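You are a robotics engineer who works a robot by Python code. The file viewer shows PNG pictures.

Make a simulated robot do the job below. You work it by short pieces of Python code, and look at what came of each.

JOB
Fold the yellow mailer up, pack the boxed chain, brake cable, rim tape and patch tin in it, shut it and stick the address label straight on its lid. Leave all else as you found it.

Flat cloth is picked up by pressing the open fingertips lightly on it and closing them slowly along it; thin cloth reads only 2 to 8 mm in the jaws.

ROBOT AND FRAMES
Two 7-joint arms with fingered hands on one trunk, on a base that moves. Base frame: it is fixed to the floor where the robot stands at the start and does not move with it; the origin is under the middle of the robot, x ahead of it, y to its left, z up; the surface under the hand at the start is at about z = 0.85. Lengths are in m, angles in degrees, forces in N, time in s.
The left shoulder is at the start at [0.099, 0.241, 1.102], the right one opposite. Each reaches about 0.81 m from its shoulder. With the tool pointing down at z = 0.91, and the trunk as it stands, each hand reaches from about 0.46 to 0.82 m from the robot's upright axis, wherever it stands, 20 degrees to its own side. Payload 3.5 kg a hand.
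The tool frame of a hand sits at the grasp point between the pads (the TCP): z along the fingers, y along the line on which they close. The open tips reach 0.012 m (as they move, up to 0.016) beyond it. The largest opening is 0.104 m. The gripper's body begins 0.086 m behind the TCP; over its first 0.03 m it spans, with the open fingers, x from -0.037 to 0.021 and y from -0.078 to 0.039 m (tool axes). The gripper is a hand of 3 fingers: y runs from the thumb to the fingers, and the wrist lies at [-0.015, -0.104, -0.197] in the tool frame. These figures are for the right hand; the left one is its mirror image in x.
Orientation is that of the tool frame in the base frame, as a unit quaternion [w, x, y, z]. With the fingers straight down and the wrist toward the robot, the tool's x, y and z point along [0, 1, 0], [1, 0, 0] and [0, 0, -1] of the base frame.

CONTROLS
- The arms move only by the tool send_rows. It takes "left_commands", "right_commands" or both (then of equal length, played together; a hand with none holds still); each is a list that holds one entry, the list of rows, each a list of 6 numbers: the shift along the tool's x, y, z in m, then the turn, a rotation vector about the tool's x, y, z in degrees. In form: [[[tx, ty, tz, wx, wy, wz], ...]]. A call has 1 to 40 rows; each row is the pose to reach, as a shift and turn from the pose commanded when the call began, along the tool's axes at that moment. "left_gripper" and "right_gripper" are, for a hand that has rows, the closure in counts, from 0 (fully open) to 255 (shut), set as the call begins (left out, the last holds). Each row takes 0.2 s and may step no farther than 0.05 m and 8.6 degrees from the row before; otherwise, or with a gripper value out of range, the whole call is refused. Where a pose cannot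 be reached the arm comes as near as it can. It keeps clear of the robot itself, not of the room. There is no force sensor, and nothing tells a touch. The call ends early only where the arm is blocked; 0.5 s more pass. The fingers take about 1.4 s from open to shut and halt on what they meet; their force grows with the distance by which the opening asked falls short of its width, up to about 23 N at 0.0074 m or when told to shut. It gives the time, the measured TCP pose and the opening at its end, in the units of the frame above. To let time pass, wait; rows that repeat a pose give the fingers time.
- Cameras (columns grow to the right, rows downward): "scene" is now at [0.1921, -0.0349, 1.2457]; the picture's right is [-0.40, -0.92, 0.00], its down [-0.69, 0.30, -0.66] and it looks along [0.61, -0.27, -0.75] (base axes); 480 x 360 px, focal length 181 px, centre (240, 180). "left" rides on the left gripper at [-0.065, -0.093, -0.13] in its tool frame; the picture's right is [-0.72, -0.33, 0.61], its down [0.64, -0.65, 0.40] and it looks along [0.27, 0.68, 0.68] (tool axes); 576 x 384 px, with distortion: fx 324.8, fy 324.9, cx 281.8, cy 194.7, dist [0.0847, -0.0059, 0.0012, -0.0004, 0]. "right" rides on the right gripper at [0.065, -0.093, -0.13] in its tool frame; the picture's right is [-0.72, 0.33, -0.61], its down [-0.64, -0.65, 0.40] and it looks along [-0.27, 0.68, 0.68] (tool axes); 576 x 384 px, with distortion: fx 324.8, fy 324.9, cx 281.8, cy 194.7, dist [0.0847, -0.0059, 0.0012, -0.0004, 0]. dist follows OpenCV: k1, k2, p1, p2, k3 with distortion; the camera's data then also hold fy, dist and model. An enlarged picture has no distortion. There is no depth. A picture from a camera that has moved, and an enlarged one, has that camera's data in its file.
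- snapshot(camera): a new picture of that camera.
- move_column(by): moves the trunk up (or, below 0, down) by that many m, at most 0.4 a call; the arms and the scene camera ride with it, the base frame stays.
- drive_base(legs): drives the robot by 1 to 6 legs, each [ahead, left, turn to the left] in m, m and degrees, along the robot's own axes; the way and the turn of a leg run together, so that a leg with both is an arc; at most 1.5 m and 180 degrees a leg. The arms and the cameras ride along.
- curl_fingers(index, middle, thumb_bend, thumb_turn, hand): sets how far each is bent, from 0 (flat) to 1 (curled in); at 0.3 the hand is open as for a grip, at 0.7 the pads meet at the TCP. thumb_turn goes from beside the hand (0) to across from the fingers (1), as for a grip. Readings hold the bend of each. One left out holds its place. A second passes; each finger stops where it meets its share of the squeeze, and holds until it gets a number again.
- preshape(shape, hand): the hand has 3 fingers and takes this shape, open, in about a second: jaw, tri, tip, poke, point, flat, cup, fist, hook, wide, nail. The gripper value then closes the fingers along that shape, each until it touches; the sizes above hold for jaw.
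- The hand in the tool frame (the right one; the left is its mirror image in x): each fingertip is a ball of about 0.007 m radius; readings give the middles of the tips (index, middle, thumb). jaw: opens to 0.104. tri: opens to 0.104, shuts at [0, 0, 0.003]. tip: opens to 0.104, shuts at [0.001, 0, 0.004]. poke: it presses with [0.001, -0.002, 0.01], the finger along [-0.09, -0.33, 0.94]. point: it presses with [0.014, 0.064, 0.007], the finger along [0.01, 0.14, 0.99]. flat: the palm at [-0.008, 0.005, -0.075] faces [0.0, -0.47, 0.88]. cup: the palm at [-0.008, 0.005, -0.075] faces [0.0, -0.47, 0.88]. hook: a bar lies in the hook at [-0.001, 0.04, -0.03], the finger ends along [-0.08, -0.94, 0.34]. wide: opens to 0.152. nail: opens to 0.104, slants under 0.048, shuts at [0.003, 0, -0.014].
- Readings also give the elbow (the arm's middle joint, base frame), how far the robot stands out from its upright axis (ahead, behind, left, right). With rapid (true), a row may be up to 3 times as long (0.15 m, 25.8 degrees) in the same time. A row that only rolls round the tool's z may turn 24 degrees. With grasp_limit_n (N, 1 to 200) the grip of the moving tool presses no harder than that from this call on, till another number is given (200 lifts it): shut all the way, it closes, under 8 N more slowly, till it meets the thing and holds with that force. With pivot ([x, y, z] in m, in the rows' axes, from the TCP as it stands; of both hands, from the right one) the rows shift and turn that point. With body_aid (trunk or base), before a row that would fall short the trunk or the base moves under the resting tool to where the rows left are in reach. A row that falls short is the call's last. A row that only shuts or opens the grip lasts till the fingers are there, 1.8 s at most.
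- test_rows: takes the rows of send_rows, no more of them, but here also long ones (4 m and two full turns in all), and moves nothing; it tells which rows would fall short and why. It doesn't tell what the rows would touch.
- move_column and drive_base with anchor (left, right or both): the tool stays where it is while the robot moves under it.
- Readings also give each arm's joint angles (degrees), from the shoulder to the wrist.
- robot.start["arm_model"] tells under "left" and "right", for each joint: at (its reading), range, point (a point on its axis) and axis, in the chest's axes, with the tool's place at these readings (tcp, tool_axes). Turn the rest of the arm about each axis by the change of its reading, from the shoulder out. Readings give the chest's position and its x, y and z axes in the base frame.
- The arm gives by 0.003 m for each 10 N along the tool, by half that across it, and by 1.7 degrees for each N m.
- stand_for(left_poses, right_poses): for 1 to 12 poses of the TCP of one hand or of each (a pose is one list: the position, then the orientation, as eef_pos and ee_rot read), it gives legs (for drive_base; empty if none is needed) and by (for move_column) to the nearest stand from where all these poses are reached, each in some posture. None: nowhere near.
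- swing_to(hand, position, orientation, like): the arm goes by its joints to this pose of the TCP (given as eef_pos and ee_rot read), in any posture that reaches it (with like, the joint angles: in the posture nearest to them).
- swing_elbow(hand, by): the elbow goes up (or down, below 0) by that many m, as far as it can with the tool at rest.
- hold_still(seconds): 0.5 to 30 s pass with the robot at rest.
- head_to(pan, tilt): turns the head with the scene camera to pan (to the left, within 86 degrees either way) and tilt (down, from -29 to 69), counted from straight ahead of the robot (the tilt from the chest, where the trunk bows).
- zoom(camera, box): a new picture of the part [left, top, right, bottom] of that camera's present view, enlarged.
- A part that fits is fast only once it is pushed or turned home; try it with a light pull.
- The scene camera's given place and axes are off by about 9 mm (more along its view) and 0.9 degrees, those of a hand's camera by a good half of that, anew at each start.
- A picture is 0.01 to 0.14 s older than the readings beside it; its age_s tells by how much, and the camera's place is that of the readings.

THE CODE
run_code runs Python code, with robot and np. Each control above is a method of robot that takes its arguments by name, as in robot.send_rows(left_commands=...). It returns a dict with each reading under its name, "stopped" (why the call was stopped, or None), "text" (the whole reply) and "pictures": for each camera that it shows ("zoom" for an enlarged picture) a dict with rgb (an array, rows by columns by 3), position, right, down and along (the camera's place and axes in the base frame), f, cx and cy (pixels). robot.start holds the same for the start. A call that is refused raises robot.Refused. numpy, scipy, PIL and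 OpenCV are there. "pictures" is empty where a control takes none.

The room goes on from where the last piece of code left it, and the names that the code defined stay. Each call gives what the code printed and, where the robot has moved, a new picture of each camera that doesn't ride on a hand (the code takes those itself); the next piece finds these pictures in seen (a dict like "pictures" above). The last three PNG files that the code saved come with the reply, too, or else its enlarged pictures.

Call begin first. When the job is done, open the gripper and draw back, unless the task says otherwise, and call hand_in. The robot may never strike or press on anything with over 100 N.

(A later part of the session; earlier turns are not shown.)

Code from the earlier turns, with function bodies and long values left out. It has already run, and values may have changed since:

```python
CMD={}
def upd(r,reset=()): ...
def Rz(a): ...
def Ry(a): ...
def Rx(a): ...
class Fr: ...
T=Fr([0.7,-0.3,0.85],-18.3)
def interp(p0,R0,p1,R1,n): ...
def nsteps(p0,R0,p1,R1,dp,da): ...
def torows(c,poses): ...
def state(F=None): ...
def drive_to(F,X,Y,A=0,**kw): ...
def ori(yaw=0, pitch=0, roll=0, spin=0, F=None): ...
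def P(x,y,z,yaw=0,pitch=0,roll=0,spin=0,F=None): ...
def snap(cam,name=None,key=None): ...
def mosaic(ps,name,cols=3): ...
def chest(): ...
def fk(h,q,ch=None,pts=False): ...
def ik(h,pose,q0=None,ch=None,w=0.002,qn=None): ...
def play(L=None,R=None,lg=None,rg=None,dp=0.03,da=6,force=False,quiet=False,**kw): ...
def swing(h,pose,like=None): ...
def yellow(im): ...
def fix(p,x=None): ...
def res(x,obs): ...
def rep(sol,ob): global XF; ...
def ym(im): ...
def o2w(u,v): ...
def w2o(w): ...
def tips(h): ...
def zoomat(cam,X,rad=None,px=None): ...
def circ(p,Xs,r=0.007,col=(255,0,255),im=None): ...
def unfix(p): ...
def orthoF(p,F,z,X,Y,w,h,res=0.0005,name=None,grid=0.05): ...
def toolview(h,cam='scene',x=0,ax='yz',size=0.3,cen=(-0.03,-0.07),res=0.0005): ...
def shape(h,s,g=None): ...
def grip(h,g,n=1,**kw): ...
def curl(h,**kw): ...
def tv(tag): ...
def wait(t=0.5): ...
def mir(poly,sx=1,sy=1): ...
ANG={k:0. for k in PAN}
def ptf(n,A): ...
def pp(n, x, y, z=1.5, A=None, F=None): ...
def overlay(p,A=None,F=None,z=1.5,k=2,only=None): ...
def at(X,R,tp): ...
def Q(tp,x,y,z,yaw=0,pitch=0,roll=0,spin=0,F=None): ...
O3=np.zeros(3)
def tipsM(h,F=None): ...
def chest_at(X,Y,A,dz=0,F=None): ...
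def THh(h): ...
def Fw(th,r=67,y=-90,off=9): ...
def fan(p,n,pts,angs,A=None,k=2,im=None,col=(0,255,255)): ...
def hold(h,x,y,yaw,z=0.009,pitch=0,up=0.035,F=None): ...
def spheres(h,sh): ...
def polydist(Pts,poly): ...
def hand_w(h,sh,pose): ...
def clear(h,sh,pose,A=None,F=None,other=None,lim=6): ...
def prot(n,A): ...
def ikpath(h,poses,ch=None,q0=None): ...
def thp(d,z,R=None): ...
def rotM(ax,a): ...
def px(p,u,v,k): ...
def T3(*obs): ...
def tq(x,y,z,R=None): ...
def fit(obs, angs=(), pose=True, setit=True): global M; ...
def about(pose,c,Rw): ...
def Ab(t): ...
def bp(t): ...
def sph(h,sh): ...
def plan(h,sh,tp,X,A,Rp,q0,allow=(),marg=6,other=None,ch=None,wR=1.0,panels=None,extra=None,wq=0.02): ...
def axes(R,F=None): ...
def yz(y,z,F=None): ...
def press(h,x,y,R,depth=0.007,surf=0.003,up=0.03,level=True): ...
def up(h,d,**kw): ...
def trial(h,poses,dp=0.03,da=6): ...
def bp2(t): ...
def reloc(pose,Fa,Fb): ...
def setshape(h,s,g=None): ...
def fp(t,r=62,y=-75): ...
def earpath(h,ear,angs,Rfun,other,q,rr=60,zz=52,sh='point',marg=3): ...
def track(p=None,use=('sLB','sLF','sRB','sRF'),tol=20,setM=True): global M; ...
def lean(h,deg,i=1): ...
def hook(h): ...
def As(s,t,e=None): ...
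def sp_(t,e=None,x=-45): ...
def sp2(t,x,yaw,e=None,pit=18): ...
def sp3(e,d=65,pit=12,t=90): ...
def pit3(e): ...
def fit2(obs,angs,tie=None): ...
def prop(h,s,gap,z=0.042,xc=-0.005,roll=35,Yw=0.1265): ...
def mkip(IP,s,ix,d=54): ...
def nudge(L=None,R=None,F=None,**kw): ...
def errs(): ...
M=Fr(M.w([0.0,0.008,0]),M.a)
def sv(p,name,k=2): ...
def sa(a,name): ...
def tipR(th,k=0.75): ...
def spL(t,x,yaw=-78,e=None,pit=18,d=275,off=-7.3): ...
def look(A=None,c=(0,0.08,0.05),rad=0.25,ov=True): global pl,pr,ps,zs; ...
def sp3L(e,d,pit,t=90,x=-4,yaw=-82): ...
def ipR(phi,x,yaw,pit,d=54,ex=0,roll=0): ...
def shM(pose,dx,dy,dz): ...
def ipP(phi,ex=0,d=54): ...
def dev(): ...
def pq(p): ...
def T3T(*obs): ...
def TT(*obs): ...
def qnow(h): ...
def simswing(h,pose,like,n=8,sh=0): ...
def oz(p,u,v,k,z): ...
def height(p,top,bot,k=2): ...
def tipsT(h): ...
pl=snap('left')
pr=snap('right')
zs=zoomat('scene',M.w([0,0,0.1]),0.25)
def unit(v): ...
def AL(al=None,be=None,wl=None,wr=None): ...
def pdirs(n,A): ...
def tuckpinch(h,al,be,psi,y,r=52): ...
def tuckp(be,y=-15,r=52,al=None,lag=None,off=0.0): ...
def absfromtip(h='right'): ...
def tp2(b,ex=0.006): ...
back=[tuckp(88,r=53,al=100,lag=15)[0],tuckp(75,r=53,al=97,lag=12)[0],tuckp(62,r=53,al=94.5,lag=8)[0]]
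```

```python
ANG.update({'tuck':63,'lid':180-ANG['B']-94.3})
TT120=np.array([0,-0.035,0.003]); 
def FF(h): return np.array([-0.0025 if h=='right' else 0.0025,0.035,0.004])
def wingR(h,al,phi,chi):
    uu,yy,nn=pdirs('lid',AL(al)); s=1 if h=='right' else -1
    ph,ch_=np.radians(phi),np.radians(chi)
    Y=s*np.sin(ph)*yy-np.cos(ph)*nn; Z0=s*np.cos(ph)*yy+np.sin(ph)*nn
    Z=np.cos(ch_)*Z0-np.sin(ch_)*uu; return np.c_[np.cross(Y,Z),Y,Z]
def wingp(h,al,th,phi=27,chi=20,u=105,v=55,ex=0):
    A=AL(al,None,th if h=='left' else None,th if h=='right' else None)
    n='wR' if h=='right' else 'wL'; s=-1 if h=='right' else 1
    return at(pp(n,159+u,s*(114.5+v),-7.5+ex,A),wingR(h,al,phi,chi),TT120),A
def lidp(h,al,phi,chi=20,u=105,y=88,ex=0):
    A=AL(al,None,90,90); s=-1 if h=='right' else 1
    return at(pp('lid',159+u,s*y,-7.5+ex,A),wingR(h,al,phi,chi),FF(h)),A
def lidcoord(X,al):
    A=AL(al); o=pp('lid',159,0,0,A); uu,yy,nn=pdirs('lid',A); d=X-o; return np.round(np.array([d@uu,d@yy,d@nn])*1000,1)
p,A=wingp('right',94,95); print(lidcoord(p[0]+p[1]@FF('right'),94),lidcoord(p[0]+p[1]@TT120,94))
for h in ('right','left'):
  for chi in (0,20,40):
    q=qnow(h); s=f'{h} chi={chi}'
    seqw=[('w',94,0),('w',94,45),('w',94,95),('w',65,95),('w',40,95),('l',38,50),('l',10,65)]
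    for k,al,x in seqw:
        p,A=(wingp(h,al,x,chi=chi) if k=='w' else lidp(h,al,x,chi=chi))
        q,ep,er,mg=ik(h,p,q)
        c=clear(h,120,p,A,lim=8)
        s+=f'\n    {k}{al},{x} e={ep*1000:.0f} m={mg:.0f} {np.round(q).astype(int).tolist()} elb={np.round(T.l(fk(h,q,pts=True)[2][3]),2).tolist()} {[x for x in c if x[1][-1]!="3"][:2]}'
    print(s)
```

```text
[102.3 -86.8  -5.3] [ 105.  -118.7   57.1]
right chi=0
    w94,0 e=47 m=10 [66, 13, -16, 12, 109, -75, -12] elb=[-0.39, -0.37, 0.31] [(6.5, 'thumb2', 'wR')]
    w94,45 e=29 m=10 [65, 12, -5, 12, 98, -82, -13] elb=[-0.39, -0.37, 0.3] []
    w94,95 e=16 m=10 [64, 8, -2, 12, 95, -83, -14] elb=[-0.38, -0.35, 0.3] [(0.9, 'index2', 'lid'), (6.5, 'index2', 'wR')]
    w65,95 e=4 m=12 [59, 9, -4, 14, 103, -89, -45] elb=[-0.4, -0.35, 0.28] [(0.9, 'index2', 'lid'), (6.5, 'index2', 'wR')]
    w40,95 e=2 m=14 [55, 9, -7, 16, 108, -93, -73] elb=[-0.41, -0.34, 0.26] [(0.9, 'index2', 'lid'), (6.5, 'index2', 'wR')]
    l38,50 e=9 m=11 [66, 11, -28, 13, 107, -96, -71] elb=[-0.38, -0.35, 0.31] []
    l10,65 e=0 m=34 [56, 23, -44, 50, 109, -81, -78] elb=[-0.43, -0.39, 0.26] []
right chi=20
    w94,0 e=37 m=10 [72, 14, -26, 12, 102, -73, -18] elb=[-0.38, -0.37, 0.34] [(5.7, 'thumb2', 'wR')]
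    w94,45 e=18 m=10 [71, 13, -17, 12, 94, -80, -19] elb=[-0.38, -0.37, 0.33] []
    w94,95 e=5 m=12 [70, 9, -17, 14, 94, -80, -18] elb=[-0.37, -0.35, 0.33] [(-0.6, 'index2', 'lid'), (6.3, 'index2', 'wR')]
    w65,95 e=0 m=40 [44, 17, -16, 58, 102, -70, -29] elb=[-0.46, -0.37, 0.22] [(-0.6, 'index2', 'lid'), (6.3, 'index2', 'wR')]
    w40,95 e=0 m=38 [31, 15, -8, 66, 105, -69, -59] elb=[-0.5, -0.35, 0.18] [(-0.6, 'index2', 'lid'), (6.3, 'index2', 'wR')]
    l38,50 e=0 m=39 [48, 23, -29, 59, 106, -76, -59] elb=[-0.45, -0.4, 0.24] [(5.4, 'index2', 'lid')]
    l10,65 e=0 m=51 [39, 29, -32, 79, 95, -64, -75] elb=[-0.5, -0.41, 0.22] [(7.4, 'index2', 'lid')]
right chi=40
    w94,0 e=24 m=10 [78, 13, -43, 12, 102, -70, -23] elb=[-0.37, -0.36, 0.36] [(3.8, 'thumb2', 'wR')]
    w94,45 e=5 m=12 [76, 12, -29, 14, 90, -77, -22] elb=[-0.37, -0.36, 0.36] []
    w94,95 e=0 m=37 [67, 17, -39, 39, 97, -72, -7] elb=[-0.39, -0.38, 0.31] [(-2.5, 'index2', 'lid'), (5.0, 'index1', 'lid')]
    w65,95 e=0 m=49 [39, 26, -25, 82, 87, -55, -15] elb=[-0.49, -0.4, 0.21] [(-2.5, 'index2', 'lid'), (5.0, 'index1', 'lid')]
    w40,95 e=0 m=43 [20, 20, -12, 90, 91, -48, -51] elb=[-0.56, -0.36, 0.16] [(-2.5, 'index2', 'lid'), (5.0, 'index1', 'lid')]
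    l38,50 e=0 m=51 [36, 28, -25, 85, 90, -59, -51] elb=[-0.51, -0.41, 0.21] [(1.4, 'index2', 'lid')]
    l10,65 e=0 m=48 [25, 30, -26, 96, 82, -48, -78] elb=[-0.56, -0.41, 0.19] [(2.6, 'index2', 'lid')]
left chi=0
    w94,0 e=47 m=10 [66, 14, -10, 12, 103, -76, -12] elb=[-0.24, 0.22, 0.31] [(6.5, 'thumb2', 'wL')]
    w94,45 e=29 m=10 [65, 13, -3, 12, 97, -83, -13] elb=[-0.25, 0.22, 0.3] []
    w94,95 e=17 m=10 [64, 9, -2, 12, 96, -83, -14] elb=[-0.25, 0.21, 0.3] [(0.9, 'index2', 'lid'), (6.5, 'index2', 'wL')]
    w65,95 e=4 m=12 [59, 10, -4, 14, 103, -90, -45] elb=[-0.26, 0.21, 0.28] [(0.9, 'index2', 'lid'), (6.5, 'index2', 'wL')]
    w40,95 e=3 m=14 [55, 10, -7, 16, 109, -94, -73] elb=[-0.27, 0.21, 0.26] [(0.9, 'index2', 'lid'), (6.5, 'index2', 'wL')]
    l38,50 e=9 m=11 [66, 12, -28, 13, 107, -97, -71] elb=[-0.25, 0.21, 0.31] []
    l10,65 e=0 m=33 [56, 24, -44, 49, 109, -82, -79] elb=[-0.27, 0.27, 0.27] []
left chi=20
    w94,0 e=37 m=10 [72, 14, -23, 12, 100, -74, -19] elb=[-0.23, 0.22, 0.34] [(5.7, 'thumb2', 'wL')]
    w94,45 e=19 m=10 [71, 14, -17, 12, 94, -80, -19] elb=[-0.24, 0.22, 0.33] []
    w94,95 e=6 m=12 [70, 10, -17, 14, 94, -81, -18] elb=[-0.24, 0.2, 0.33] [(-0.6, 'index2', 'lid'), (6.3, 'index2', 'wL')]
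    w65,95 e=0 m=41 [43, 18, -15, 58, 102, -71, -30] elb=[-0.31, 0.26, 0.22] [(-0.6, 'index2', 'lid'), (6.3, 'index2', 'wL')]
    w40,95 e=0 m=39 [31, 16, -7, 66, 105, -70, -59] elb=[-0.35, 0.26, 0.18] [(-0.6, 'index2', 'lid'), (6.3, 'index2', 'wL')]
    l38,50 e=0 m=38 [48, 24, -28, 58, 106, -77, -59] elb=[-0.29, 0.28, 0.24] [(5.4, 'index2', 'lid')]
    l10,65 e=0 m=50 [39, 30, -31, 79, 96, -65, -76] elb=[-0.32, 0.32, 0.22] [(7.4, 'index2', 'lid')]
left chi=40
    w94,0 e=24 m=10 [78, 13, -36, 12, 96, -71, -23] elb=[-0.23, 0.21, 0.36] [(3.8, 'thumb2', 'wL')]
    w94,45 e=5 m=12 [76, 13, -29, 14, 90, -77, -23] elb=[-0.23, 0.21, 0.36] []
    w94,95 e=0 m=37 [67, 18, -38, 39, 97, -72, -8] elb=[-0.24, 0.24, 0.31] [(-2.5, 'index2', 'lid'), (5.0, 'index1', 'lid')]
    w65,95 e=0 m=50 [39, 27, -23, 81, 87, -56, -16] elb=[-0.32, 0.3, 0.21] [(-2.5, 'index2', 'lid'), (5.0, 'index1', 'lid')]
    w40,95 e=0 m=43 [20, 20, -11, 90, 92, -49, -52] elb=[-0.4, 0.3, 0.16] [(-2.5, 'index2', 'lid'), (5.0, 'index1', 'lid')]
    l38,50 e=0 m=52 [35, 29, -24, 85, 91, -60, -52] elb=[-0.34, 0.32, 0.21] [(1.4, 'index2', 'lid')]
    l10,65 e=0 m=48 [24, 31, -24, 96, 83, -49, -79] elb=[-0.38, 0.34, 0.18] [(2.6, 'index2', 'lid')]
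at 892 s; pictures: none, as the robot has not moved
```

```python
ch=chest_at(-0.475,0,0,-0.02,F=M)
for phi,v in ((34,50),(40,46)):
  p,A=wingp('right',94,95,phi=phi,v=v); print(lidcoord(p[0]+p[1]@FF('right'),94),lidcoord(p[0]+p[1]@TT120,94))
  for h in ('right',):
    chi=22
    q=qnow(h); s=f'{h} chi={chi} phi={phi}'
    seqw=[('w',94,-15),('w',94,45),('w',94,95),('w',65,95),('w',40,95),('l',38,55),('l',10,68)]
    for k,al,x in seqw:
        p,A=(wingp(h,al,x,phi=phi,chi=chi,v=v) if k=='w' else lidp(h,al,x,chi=chi,y=80))
        q,ep,er,mg=ik(h,p,q,ch)
        c=clear(h,120,p,A,lim=10)
        s+=f'\n    {k}{al},{x} e={ep*1000:.0f} m={mg:.0f} {np.round(q).astype(int).tolist()} elb={np.round(T.l(fk(h,q,ch,pts=True)[2][3]),2).tolist()} {c[:5]}'
    print(s)
```

```text
[102.3 -79.9  -5.9] [ 105.  -119.1   52.1]
right chi=22 phi=34
    w94,-15 e=12 m=11 [76, 14, -25, 13, 100, -88, -19] elb=[-0.29, -0.38, 0.31] [(-0.1, 'thumb3', 'wR'), (2.8, 'thumb2', 'wR')]
    w94,45 e=0 m=30 [63, 24, -32, 43, 111, -85, -5] elb=[-0.34, -0.42, 0.25] [(0.6, 'thumb3', 'wR')]
    w94,95 e=0 m=36 [56, 24, -31, 59, 109, -79, 3] elb=[-0.36, -0.42, 0.23] [(-3.6, 'index3', 'lid'), (0.0, 'middle3', 'lid'), (0.9, 'thumb3', 'wR'), (1.1, 'index2', 'lid')]
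    w65,95 e=0 m=46 [37, 28, -19, 87, 103, -69, -14] elb=[-0.44, -0.43, 0.17] [(-3.6, 'index3', 'lid'), (0.0, 'middle3', 'lid'), (0.9, 'thumb3', 'wR'), (1.1, 'index2', 'lid')]
    w40,95 e=0 m=47 [21, 25, -10, 97, 101, -65, -41] elb=[-0.49, -0.4, 0.13] [(-3.6, 'index3', 'lid'), (0.0, 'middle3', 'lid'), (0.9, 'thumb3', 'wR'), (1.1, 'index2', 'lid')]
    l38,55 e=0 m=45 [41, 36, -30, 92, 104, -70, -41] elb=[-0.44, -0.46, 0.19] [(-2.5, 'index3', 'lid'), (2.5, 'middle3', 'lid'), (5.7, 'index2', 'lid')]
    l10,68 e=0 m=35 [33, 43, -35, 109, 90, -56, -56] elb=[-0.48, -0.48, 0.19] [(-2.6, 'index3', 'lid'), (3.0, 'middle3', 'lid'), (7.3, 'index2', 'lid')]
[102.3 -74.4  -5.5] [ 105.  -119.5   48.1]
right chi=22 phi=40
    w94,-15 e=20 m=10 [77, 13, -30, 12, 103, -90, -20] elb=[-0.29, -0.38, 0.31] [(-0.1, 'thumb3', 'wR'), (4.5, 'thumb2', 'wR')]
    w94,45 e=0 m=21 [72, 17, -36, 23, 112, -93, -16] elb=[-0.31, -0.39, 0.29] [(0.6, 'thumb3', 'wR')]
    w94,95 e=0 m=30 [63, 21, -36, 46, 113, -85, -4] elb=[-0.33, -0.41, 0.25] [(-4.2, 'index3', 'lid'), (-0.1, 'middle3', 'lid'), (0.9, 'thumb3', 'wR'), (1.6, 'index2', 'lid')]
    w65,95 e=0 m=43 [43, 29, -25, 81, 106, -72, -17] elb=[-0.41, -0.43, 0.19] [(-4.2, 'index3', 'lid'), (-0.1, 'middle3', 'lid'), (0.9, 'thumb3', 'wR'), (1.6, 'index2', 'lid')]
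    w40,95 e=0 m=48 [27, 28, -16, 96, 101, -66, -40] elb=[-0.47, -0.42, 0.14] [(-4.2, 'index3', 'lid'), (-0.1, 'middle3', 'lid'), (0.9, 'thumb3', 'wR'), (1.6, 'index2', 'lid')]
    l38,55 e=0 m=45 [41, 36, -30, 92, 104, -70, -41] elb=[-0.44, -0.46, 0.19] [(-2.5, 'index3', 'lid'), (2.5, 'middle3', 'lid'), (5.7, 'index2', 'lid')]
    l10,68 e=0 m=35 [33, 43, -35, 109, 90, -56, -56] elb=[-0.48, -0.48, 0.19] [(-2.6, 'index3', 'lid'), (3.0, 'middle3', 'lid'), (7.3, 'index2', 'lid')]
at 892 s; pictures: none, as the robot has not moved
```

```python
drive_to(M,-0.46,0.0,0)
r=robot.move_column(by=-0.04); upd(r,('left','right'))
setshape('right','jaw',120); setshape('left','jaw',120); state()
def wp(h,al,th,ex=0,v=50,phi=34,chi=None,u=105):
    chi=float(np.interp(th,[0,60],[30,22])) if chi is None else chi
    return wingp(h,al,th,phi=phi,chi=chi,v=v,ex=ex,u=u)
pre={}
for h,th0 in (('right',17),('left',-2)):
    s=-1 if h=='right' else 1
    p0=wp(h,94.3,th0,ex=-12,v=55)[0]
    pre[h]=[shM(p0,-0.01,s*0.085,0.02),shM(p0,0.004,s*0.04,0.0),p0]
    rows=trial(h,pre[h]+[wp(h,94.3,t)[0] for t in (30,60,95)])
    for q in rows[:-4]:
        c=clear(h,120,q,lim=14)
        if c: print(h,np.round(M.l(q[0])*1000),c[:3])
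```

```text
right jaw [[0.0057, 0.035, 0.0039], [-0.0105, 0.0343, 0.0042], [0.0003, -0.035, 0.0031]]
left jaw [[-0.006, 0.0342, 0.004], [0.0104, 0.0345, 0.004], [0.0, -0.0344, 0.0036]]
t 901.5 base [-0.5467 -0.0132] -13.5 chest [-0.5085 -0.0223  0.3866]
left [0.0421 0.1958 0.2017] y [ 0.19 -0.96  0.21] z [ 0.04 -0.2  -0.98] gap 0.0545 jaw q [49.5, 49.0, -13.1, 80.9, 93.3, -89.9, -52.1] elb [-0.23  0.38  0.26]
right [-0.1224 -0.4011  0.2393] y [0.77 0.47 0.42] z [ 0.36  0.22 -0.91] gap 0.0549 jaw q [56.3, 77.8, -47.3, 112.0, 104.9, -36.7, -23.8] elb [-0.54 -0.56  0.35]
15 right hand would fall short: row 10, 11 (row 10: the arm is stretched; short by 0.017 m and 1.0 degrees; another posture of the arm reaches the last pose; with body_aid the robot looks for a place from which the rows are in reach)
right [ 116. -241.  203.] [(26.8, 'wrist', 'rwall')]
15 left hand would fall short: row 8, 9, 10, 11, 12 (row 8: the arm is stretched; short by 0.009 m and 4.0 degrees; another posture of the arm reaches the last pose; with body_aid the robot looks for a place from which the rows are in reach)
at 902 s; pictures: scene
```

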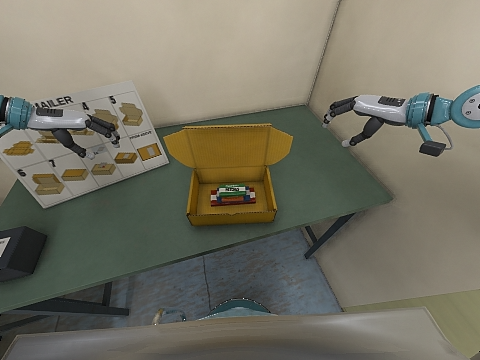

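```python
drive_to(M,-0.435,0.0,0); state()
def wp(h,al,th,ex=0,v=None,u=105):
    f=lambda a,b: float(np.interp(th,[10,75],[a,b]))
    return wingp(h,al,th,phi=f(27,34),chi=f(34,22),v=f(56,50) if v is None else v,ex=ex,u=u)
for h,th0 in (('right',17),('left',-2)):
    s=-1 if h=='right' else 1
    p0=wp(h,94.3,th0,ex=-10)[0]
    pre[h]=[shM(p0,-0.015,s*0.06,0.02),shM(p0,0.002,s*0.035,0.0),p0]
    rows=trial(h,pre[h]+[wp(h,94.3,t)[0] for t in (30,60,95)])
    for q in rows[:-4]:
        c=clear(h,120,q,lim=14)
        if c: print(h,np.round(M.l(q[0])*1000),c[:3])
```

```text
t 902.6 base [-0.5207 -0.017 ] -13.6 chest [-0.4842 -0.0262  0.3875]
left [0.0651 0.1902 0.1996] y [ 0.19 -0.96  0.21] z [ 0.04 -0.2  -0.98] gap 0.0545 jaw q [49.4, 49.0, -13.1, 81.1, 93.3, -89.9, -52.0] elb [-0.2   0.38  0.25]
right [-0.0971 -0.4061  0.2395] y [0.77 0.47 0.42] z [ 0.37  0.21 -0.91] gap 0.0549 jaw q [56.2, 77.9, -47.2, 111.9, 105.1, -36.7, -24.0] elb [-0.52 -0.57  0.35]
13 every row is in reach
14 every row is in reach
at 903 s; pictures: scene
```

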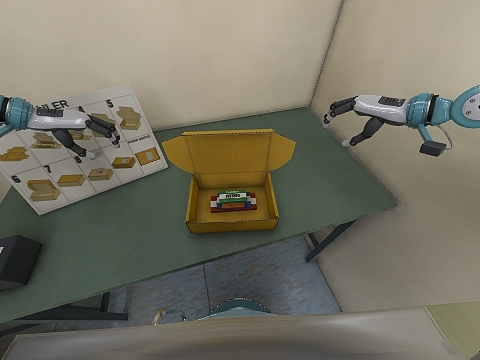

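```python
play(R=pre['right'],dp=0.02,quiet=True); play(L=pre['left'],dp=0.02,quiet=True)
state(); print(tipsM('right'),tipsM('left'))
look(AL(),c=(0.05,0,0.14),rad=0.27)
```

```text
t 909.7 base [-0.5206 -0.0169] -13.6 chest [-0.4847 -0.026   0.3857]
left [ 0.079  -0.0051  0.1818] y [ 0.76 -0.65 -0.06] z [-0.58 -0.62 -0.53] gap 0.0545 jaw q [58.4, 24.5, -21.2, 57.5, 91.8, -82.4, 3.0] elb [-0.15  0.26  0.23]
right [-0.0154 -0.3063  0.1848] y [ 0.97  0.25 -0.07] z [-0.25  0.82 -0.51] gap 0.0549 jaw q [67.0, 39.8, -55.4, 63.2, 123.3, -66.8, -0.5] elb [-0.34 -0.49  0.28]
[[ 153.8 -138.   185.2]
 [ 156.  -145.9  171.2]
 [  93.5 -174.1  186. ]] [[173.9 133.6 182.6]
 [177.4 141.5 168.7]
 [114.2 167.8 182. ]]
at 910 s; pictures: scene, a.png, b.png, c.png
```

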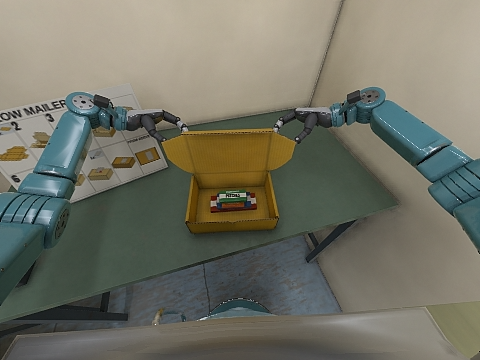

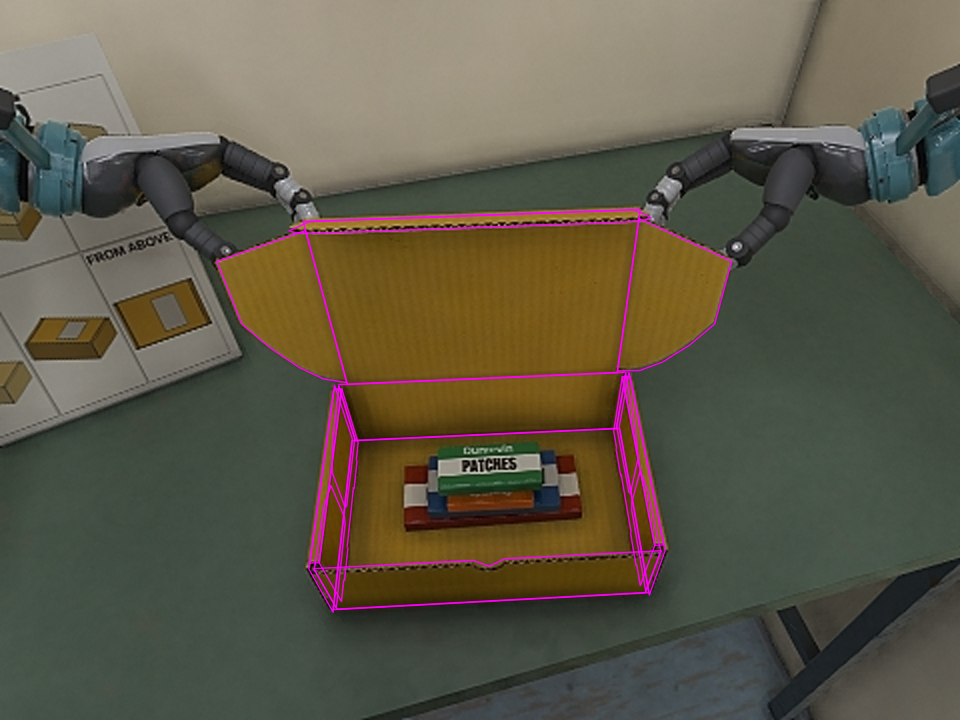

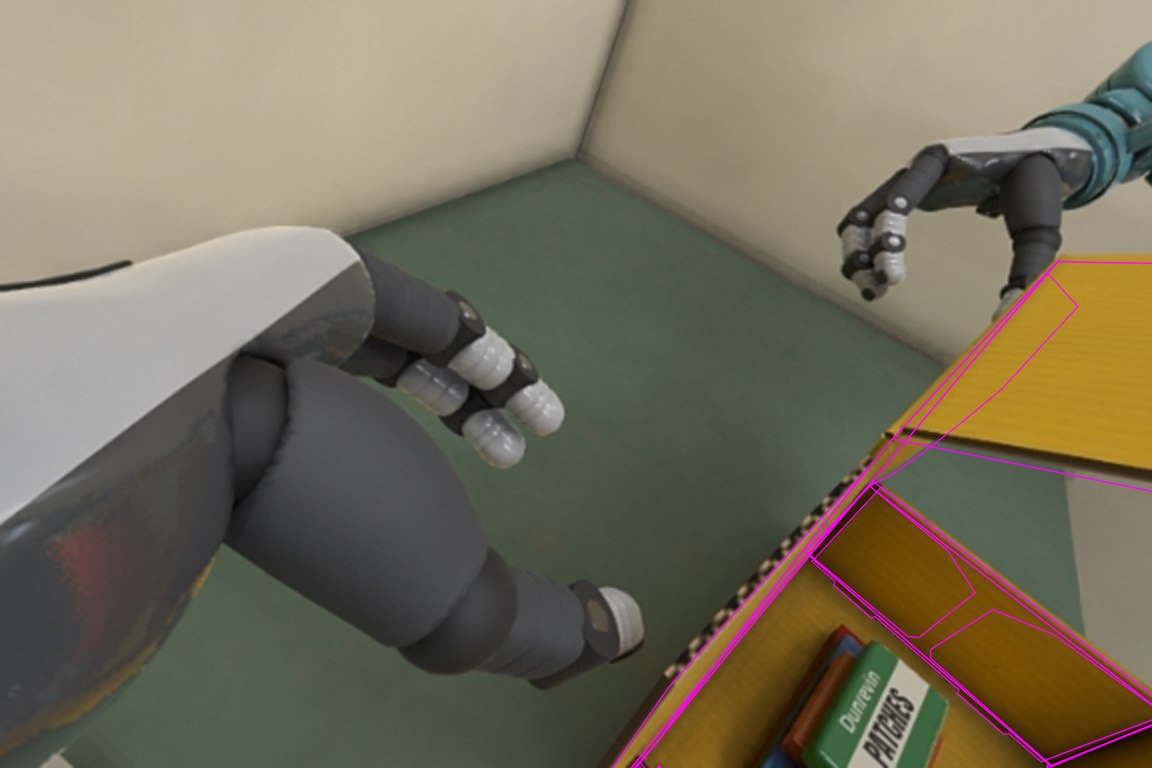

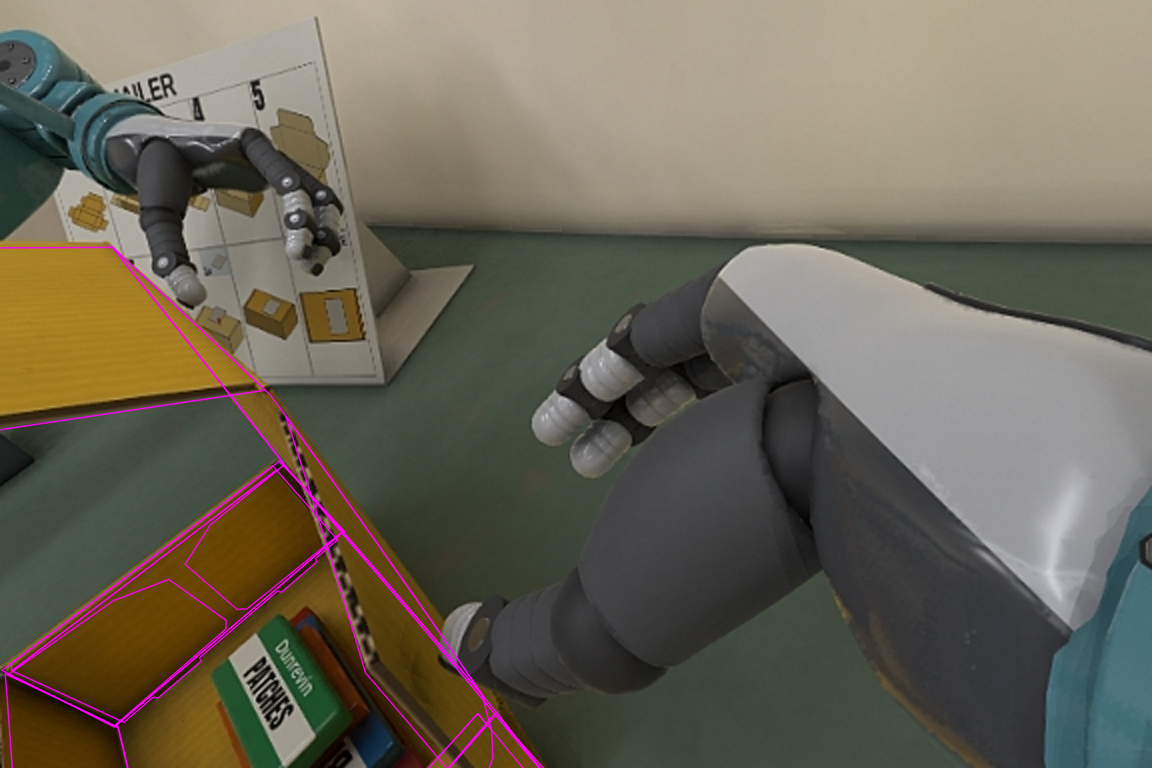

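```python
play(R=[wp('right',al,th,ex=ex)[0] for al,th,ex in ((94,17,0),(91,30,1),(88,45,2),(86,60,2))],dp=0.006,quiet=True)
print(tipsM('right')); dev()
look(AL(86,None,None,60),c=(0.05,0,0.14),rad=0.22)
```

```text
[[  92.6 -107.   190.3]
 [  96.5 -112.9  175.7]
 [  35.  -148.4  181.2]]
left dev mm [ 1.4 -0.6 -0. ] rot [-0.2 -0.1  0.3] ft [[-6.0, 34.2, 4.0], [10.4, 34.5, 4.0], [0.0, -34.4, 3.6]]
right dev mm [ 0.1 -1.   0.2] rot [0.1 0.2 0.2] ft [[5.7, 35.0, 3.9], [-10.5, 34.3, 4.2], [-0.5, -36.2, 2.8]]
at 913 s; pictures: scene, a.png, b.png, c.png
```

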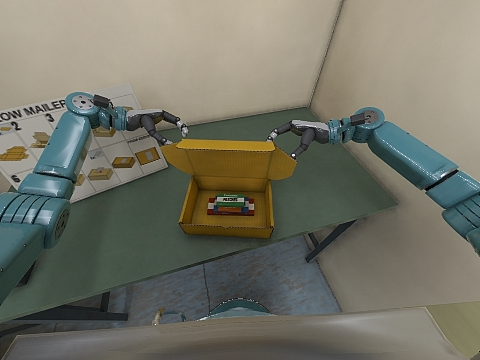

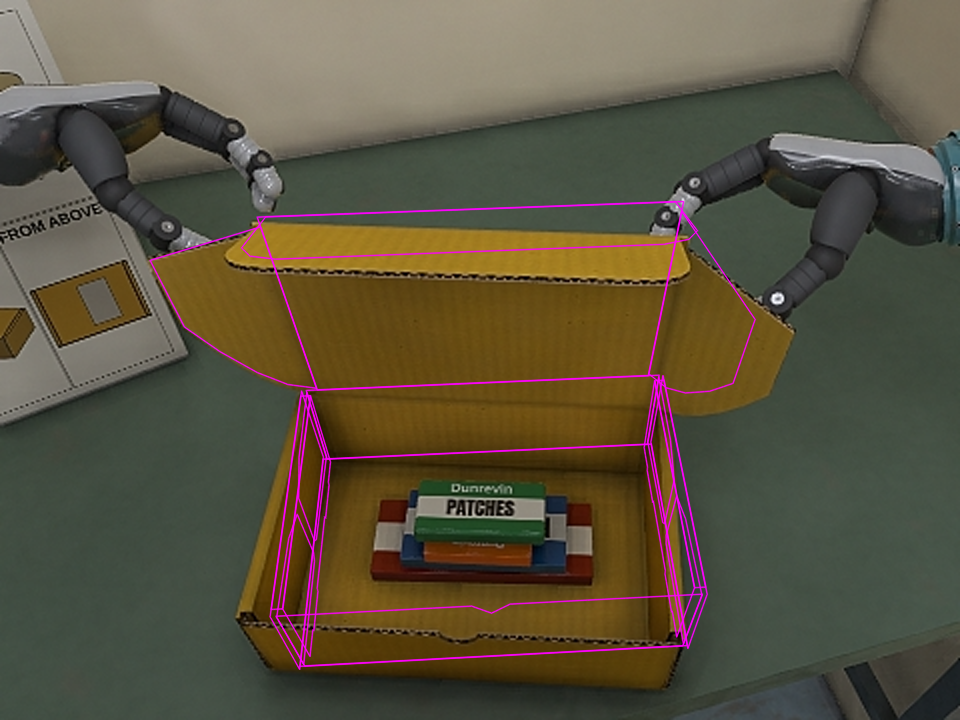

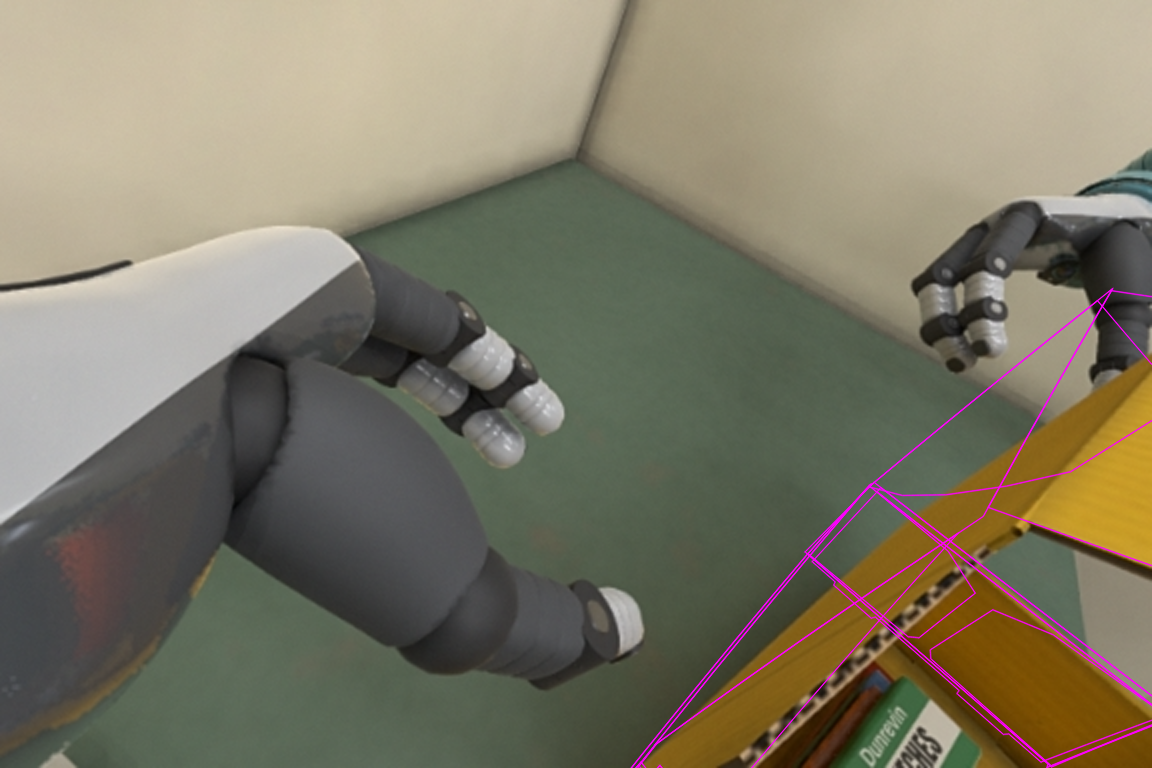

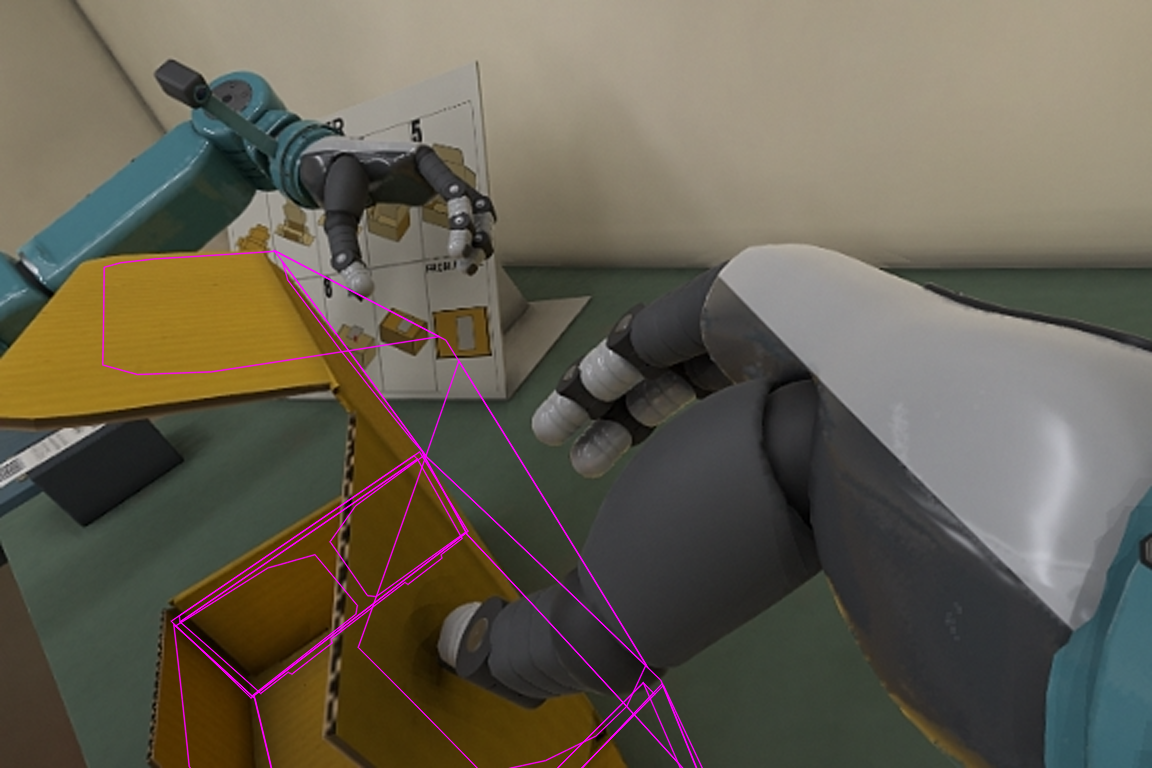

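```python
ANG.update({'lid':6,'wR':40})
obs=[(zs,237,617,2,'oL',-83,203.5,0),(zs,686,647,2,'oR',-83,-203.5,0),(zs,272,671,2,'oL',-83,125,0),(zs,669,688,2,'oR',-83,-125,0),
(zs,150,258,2,'wL',286,182.5),(zs,795,330,2,'wR',286,-182.5),(zs,252,222,2,'lid',317,114.5),(zs,693,238,2,'lid',317,-114.5),(zs,770,396,2,'wR',228,-182.5),
(pr,329,735,2,'wR',286,-182.5),(pr,335,388,2,'lid',317,-114.5),(pl,1020,527,2,'lid',317,114.5),(pr,168,605,2,'oL',-83,203.5,0)]
fit(obs,angs=('lid','wR','wL'))
print(T.l(M.o),M.a-T.a,180-ANG['B']-ANG['lid'],T.l(M.w([-0.083,-0.126,0])))
al=180-ANG['B']-ANG['lid']
for h in ('right','left'): print(h,[lidcoord(t,al) for t in tips(h)])
sa(overlay(zs,k=2),'a.png')
```

```text
dpose [-15.1   9.9  -6.9] {'lid': 4.9, 'wR': 32.5, 'wL': 3.0} res [ 1.8  2.3  2.5  3.9  0.4  1.9  3.4  2.8  1.9 11.5 11.7 16.4  0.7]
[-0.1121 -0.1079  0.    ] -20.52038811947966 87.1773902335239 [-0.234  -0.1968  0.    ]
right [array([ 108.9, -103.2,  -41. ]), array([  94.1, -108.5,  -44.8]), array([ 102.4, -151.1,   11.7])]
left [array([ 98.7, 146. , -92.5]), array([ 84.6, 154.3, -94.2]), array([101.3, 172.8, -29.1])]
at 913 s; pictures: a.png
```

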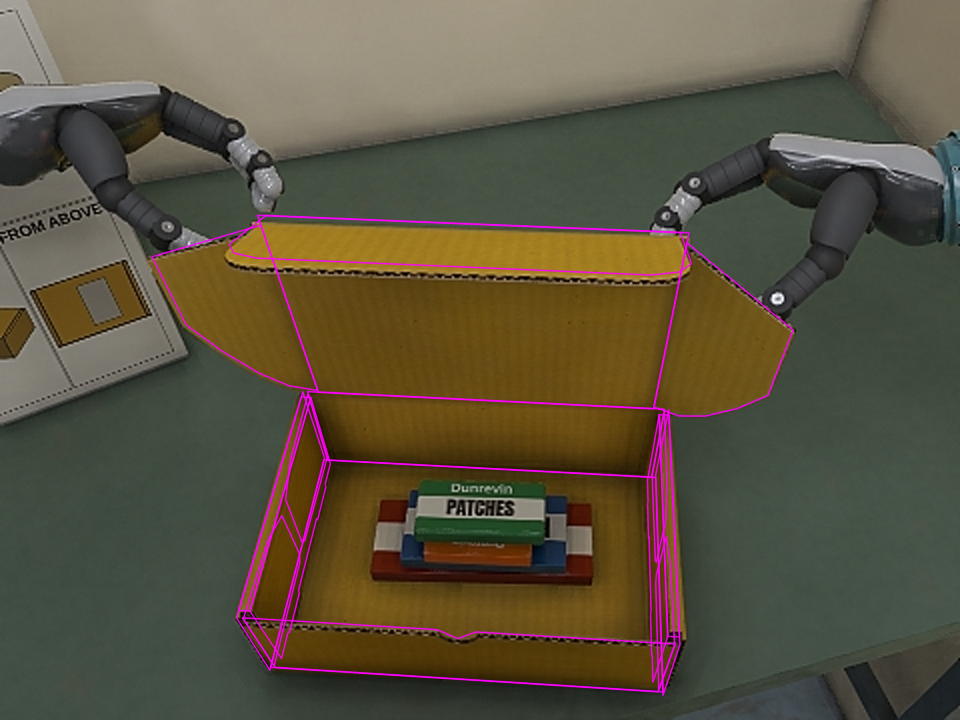

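```python
play(R=[wp('right',92,20,ex=-3,v=50,u=108)[0],wp('right',93,18,ex=-3,v=58,u=113)[0]],L=[wp('left',93,2,ex=-8,v=58,u=113)[0],wp('left',93,2,ex=-3,v=58,u=113)[0]],dp=0.008,quiet=True)
S=[(92,10,24,58,112),(89,22,34,56,110),(86,35,44,53,107),(85,48,53,50,104)]
play(L=[wp('left',al,a,ex=1,v=v,u=u)[0] for al,a,b,v,u in S],R=[wp('right',al,b,ex=1,v=v,u=u)[0] for al,a,b,v,u in S],dp=0.005,quiet=True)
dev()
look(AL(85,None,48,53),c=(0.05,0,0.14),rad=0.22)
```

```text
left dev mm [ 1.5 -0.4  2. ] rot [-0.   0.2 -0. ] ft [[-6.0, 34.2, 4.0], [10.4, 34.5, 4.0], [0.1, -36.0, 3.4]]
right dev mm [-1.1 -0.8 -0. ] rot [-0.1 -0.1  0.1] ft [[5.7, 35.0, 3.9], [-10.5, 34.3, 4.2], [1.4, -34.9, 2.7]]
at 918 s; pictures: scene, a.png, b.png, c.png
```

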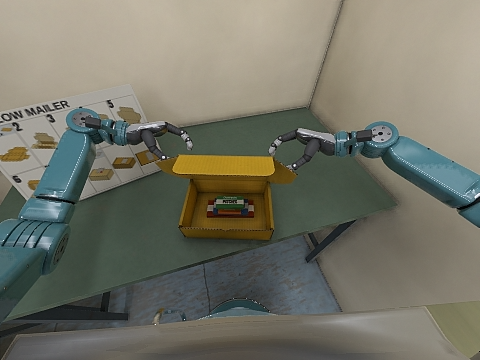

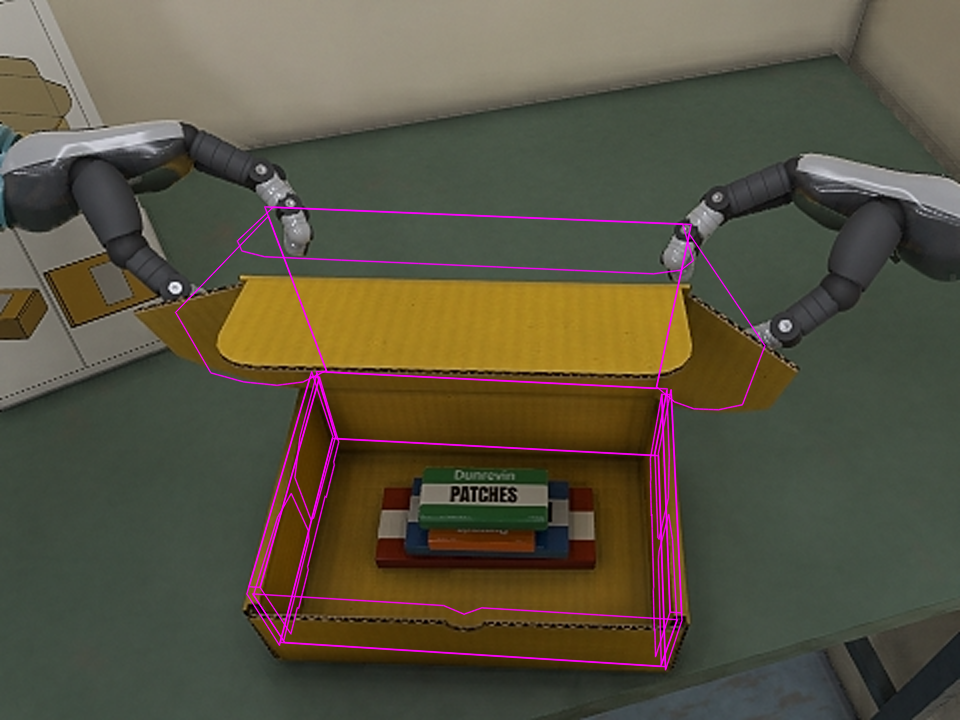

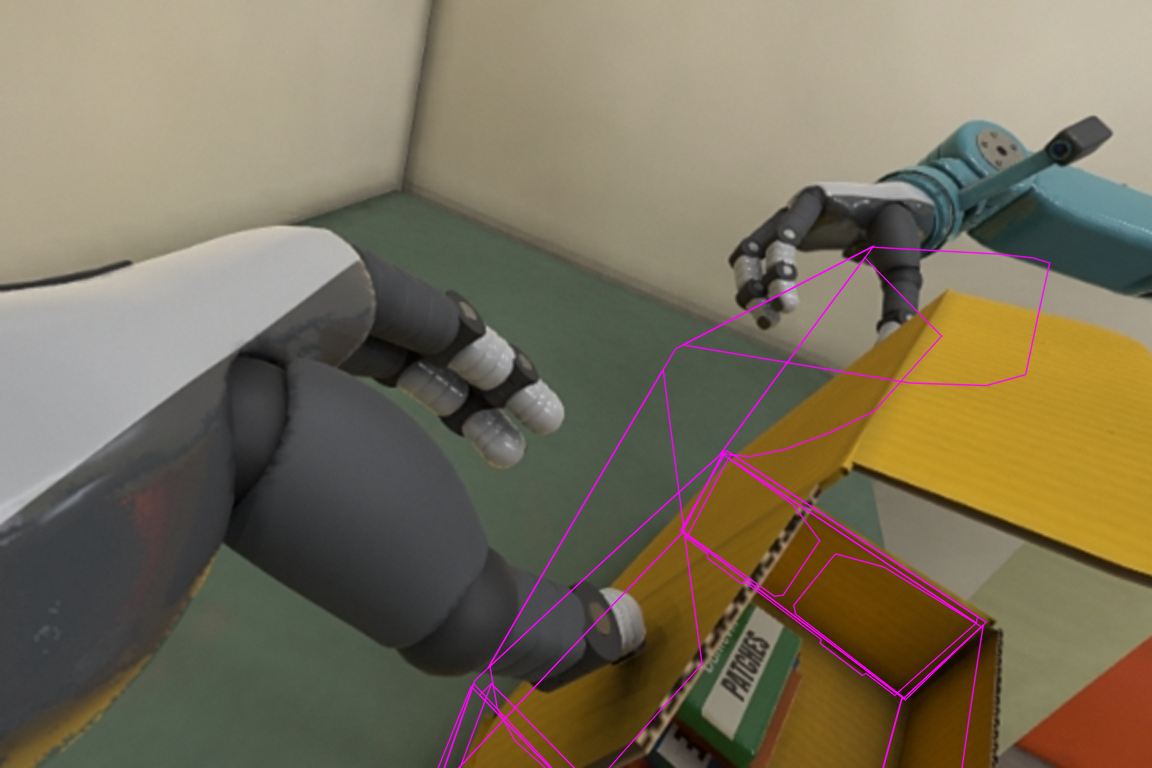

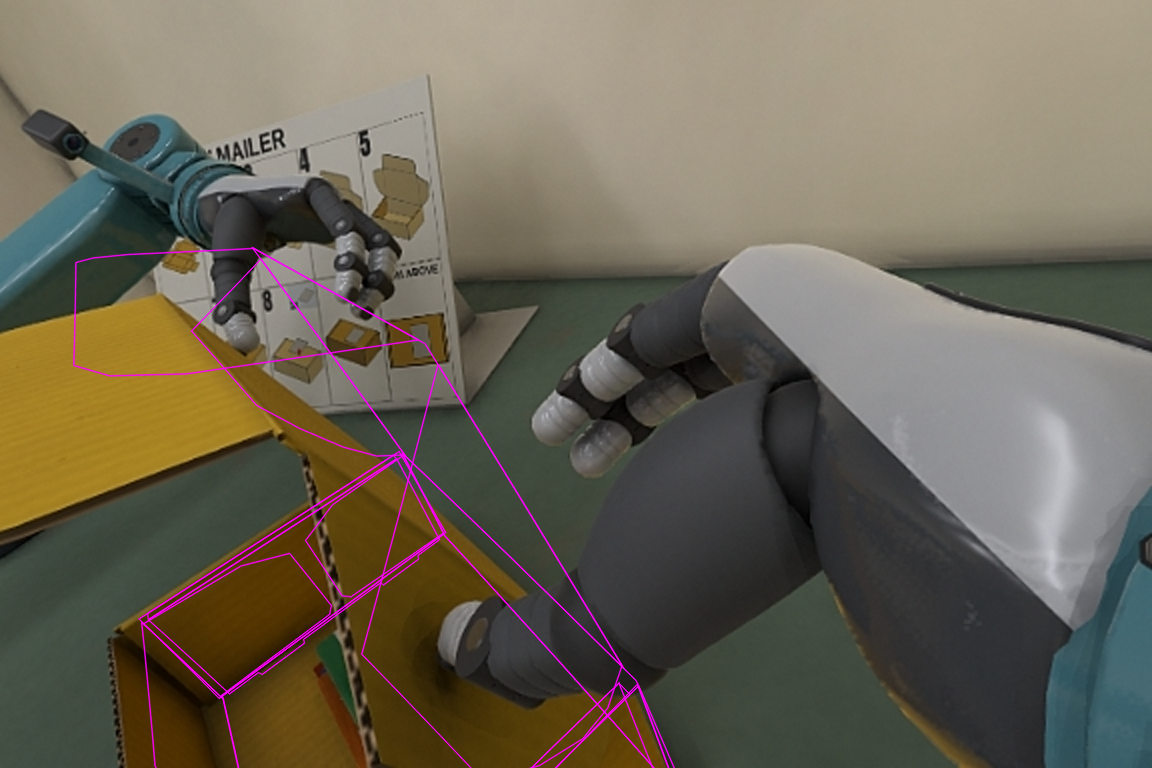

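```python
ANG.update({'lid':18,'wR':32,'wL':18})
obs=[(zs,243,608,2,'oL',-83,203.5,0),(zs,690,620,2,'oR',-83,-203.5,0),(zs,278,657,2,'oL',-83,125,0),(zs,671,665,2,'oR',-83,-125,0),
(zs,134,309,2,'wL',286,182.5),(zs,799,369,2,'wR',286,-182.5),(zs,239,277,2,'lid',317,114.5),(zs,692,286,2,'lid',317,-114.5),(zs,767,409,2,'wR',228,-182.5),
(pr,280,432,2,'lid',317,-114.5),(pl,848,466,2,'lid',317,114.5),(pl,641,752,2,'wL',286,182.5),(pr,110,633,2,'oL',-83,203.5,0),(pl,998,622,2,'oR',-83,-203.5,0)]
fit(obs,angs=('lid','wR','wL'))
al=180-ANG['B']-ANG['lid']
print(T.l(M.o),M.a-T.a,al,T.l(M.w([-0.083,-0.126,0])))
for h in ('right','left'): print(h,[lidcoord(t,al) for t in tips(h)])
sa(overlay(zs,k=2),'a.png')
```

```text
dpose [-3.6  0.3  1.6] {'lid': 19.5, 'wR': 30.2, 'wL': 4.3} res [ 1.4  1.1  0.7  2.3  4.3  3.4  4.4  2.8  2.  19.4  3.1  0.5  5.2  9.8]
[-0.1154 -0.1064  0.    ] -18.879708951732457 72.54712073281381 [-0.2347 -0.1987  0.    ]
right [array([ 101.4, -115.3,  -43.4]), array([  86.5, -121.7,  -43. ]), array([ 111. , -152.9,   14.9])]
left [array([100.2, 111.3, -55.5]), array([ 85. , 117.4, -56.5]), array([107.6, 152.1,   1.5])]
at 918 s; pictures: a.png
```

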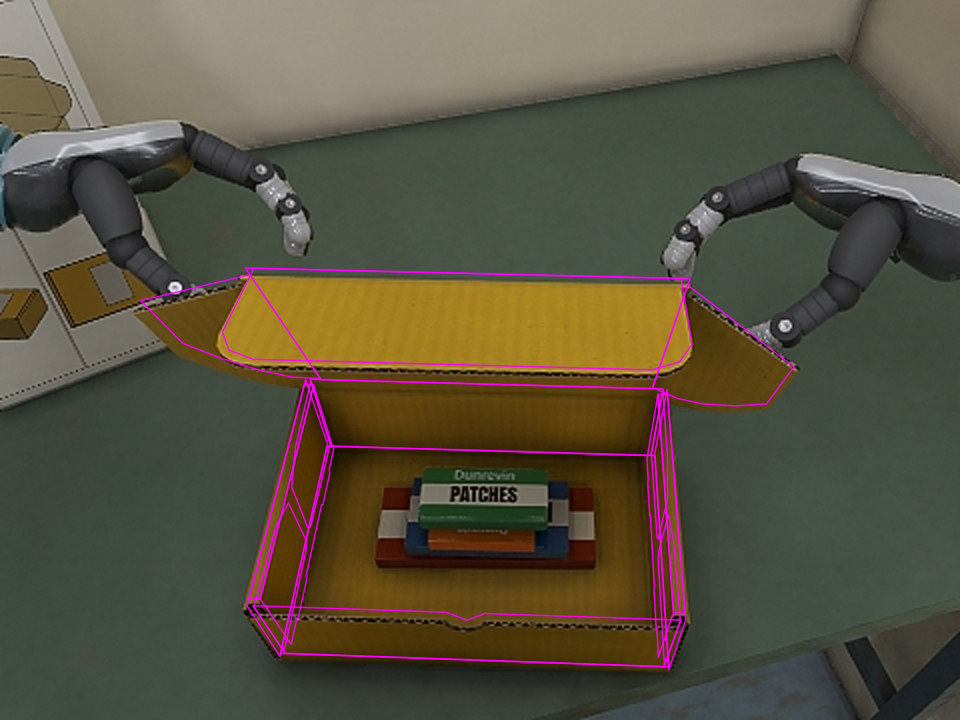

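```python
B_=[(80,8,26,44,108),(88,2,20,50,104),(93,0,17,58,95)]
play(L=[wp('left',al,a,ex=-1-3*i,v=v,u=u)[0] for i,(al,a,b,v,u) in enumerate(B_)],R=[wp('right',al,b,ex=-1-3*i,v=v,u=u)[0] for i,(al,a,b,v,u) in enumerate(B_)],dp=0.008,quiet=True)
ANG.update({'lid':180-ANG['B']-92,'wR':19,'wL':0})
L0=CMD['left']
PL=Q(O3,-0.045,0.02,0.014,-75,0)
wayL=[shM(L0,0.005,0.04,0.0),shM(L0,-0.02,0.10,0.02),Q(O3,-0.04,0.27,0.17,-75,15),Q(O3,-0.055,0.12,0.125,-72,3),Q(O3,-0.048,0.02,0.12,-75,0),Q(O3,-0.045,0.02,0.05,-75,0)]
rows=trial('left',wayL+[PL])
for q in rows:
    c=clear('left',60,q,lim=14)
    if c: print(np.round(M.l(q[0])*1000),c[:4])
look(AL(),c=(0.05,0,0.14),rad=0.22)
```

```text
22 every row is in reach
[-45.  20.  14.] [(-0.3, 'middle3', 'base'), (0.5, 'index3', 'base'), (1.5, 'thumb3', 'base'), (2.7, 'middle3', 'table')]
at 920 s; pictures: scene, a.png, b.png, c.png
```

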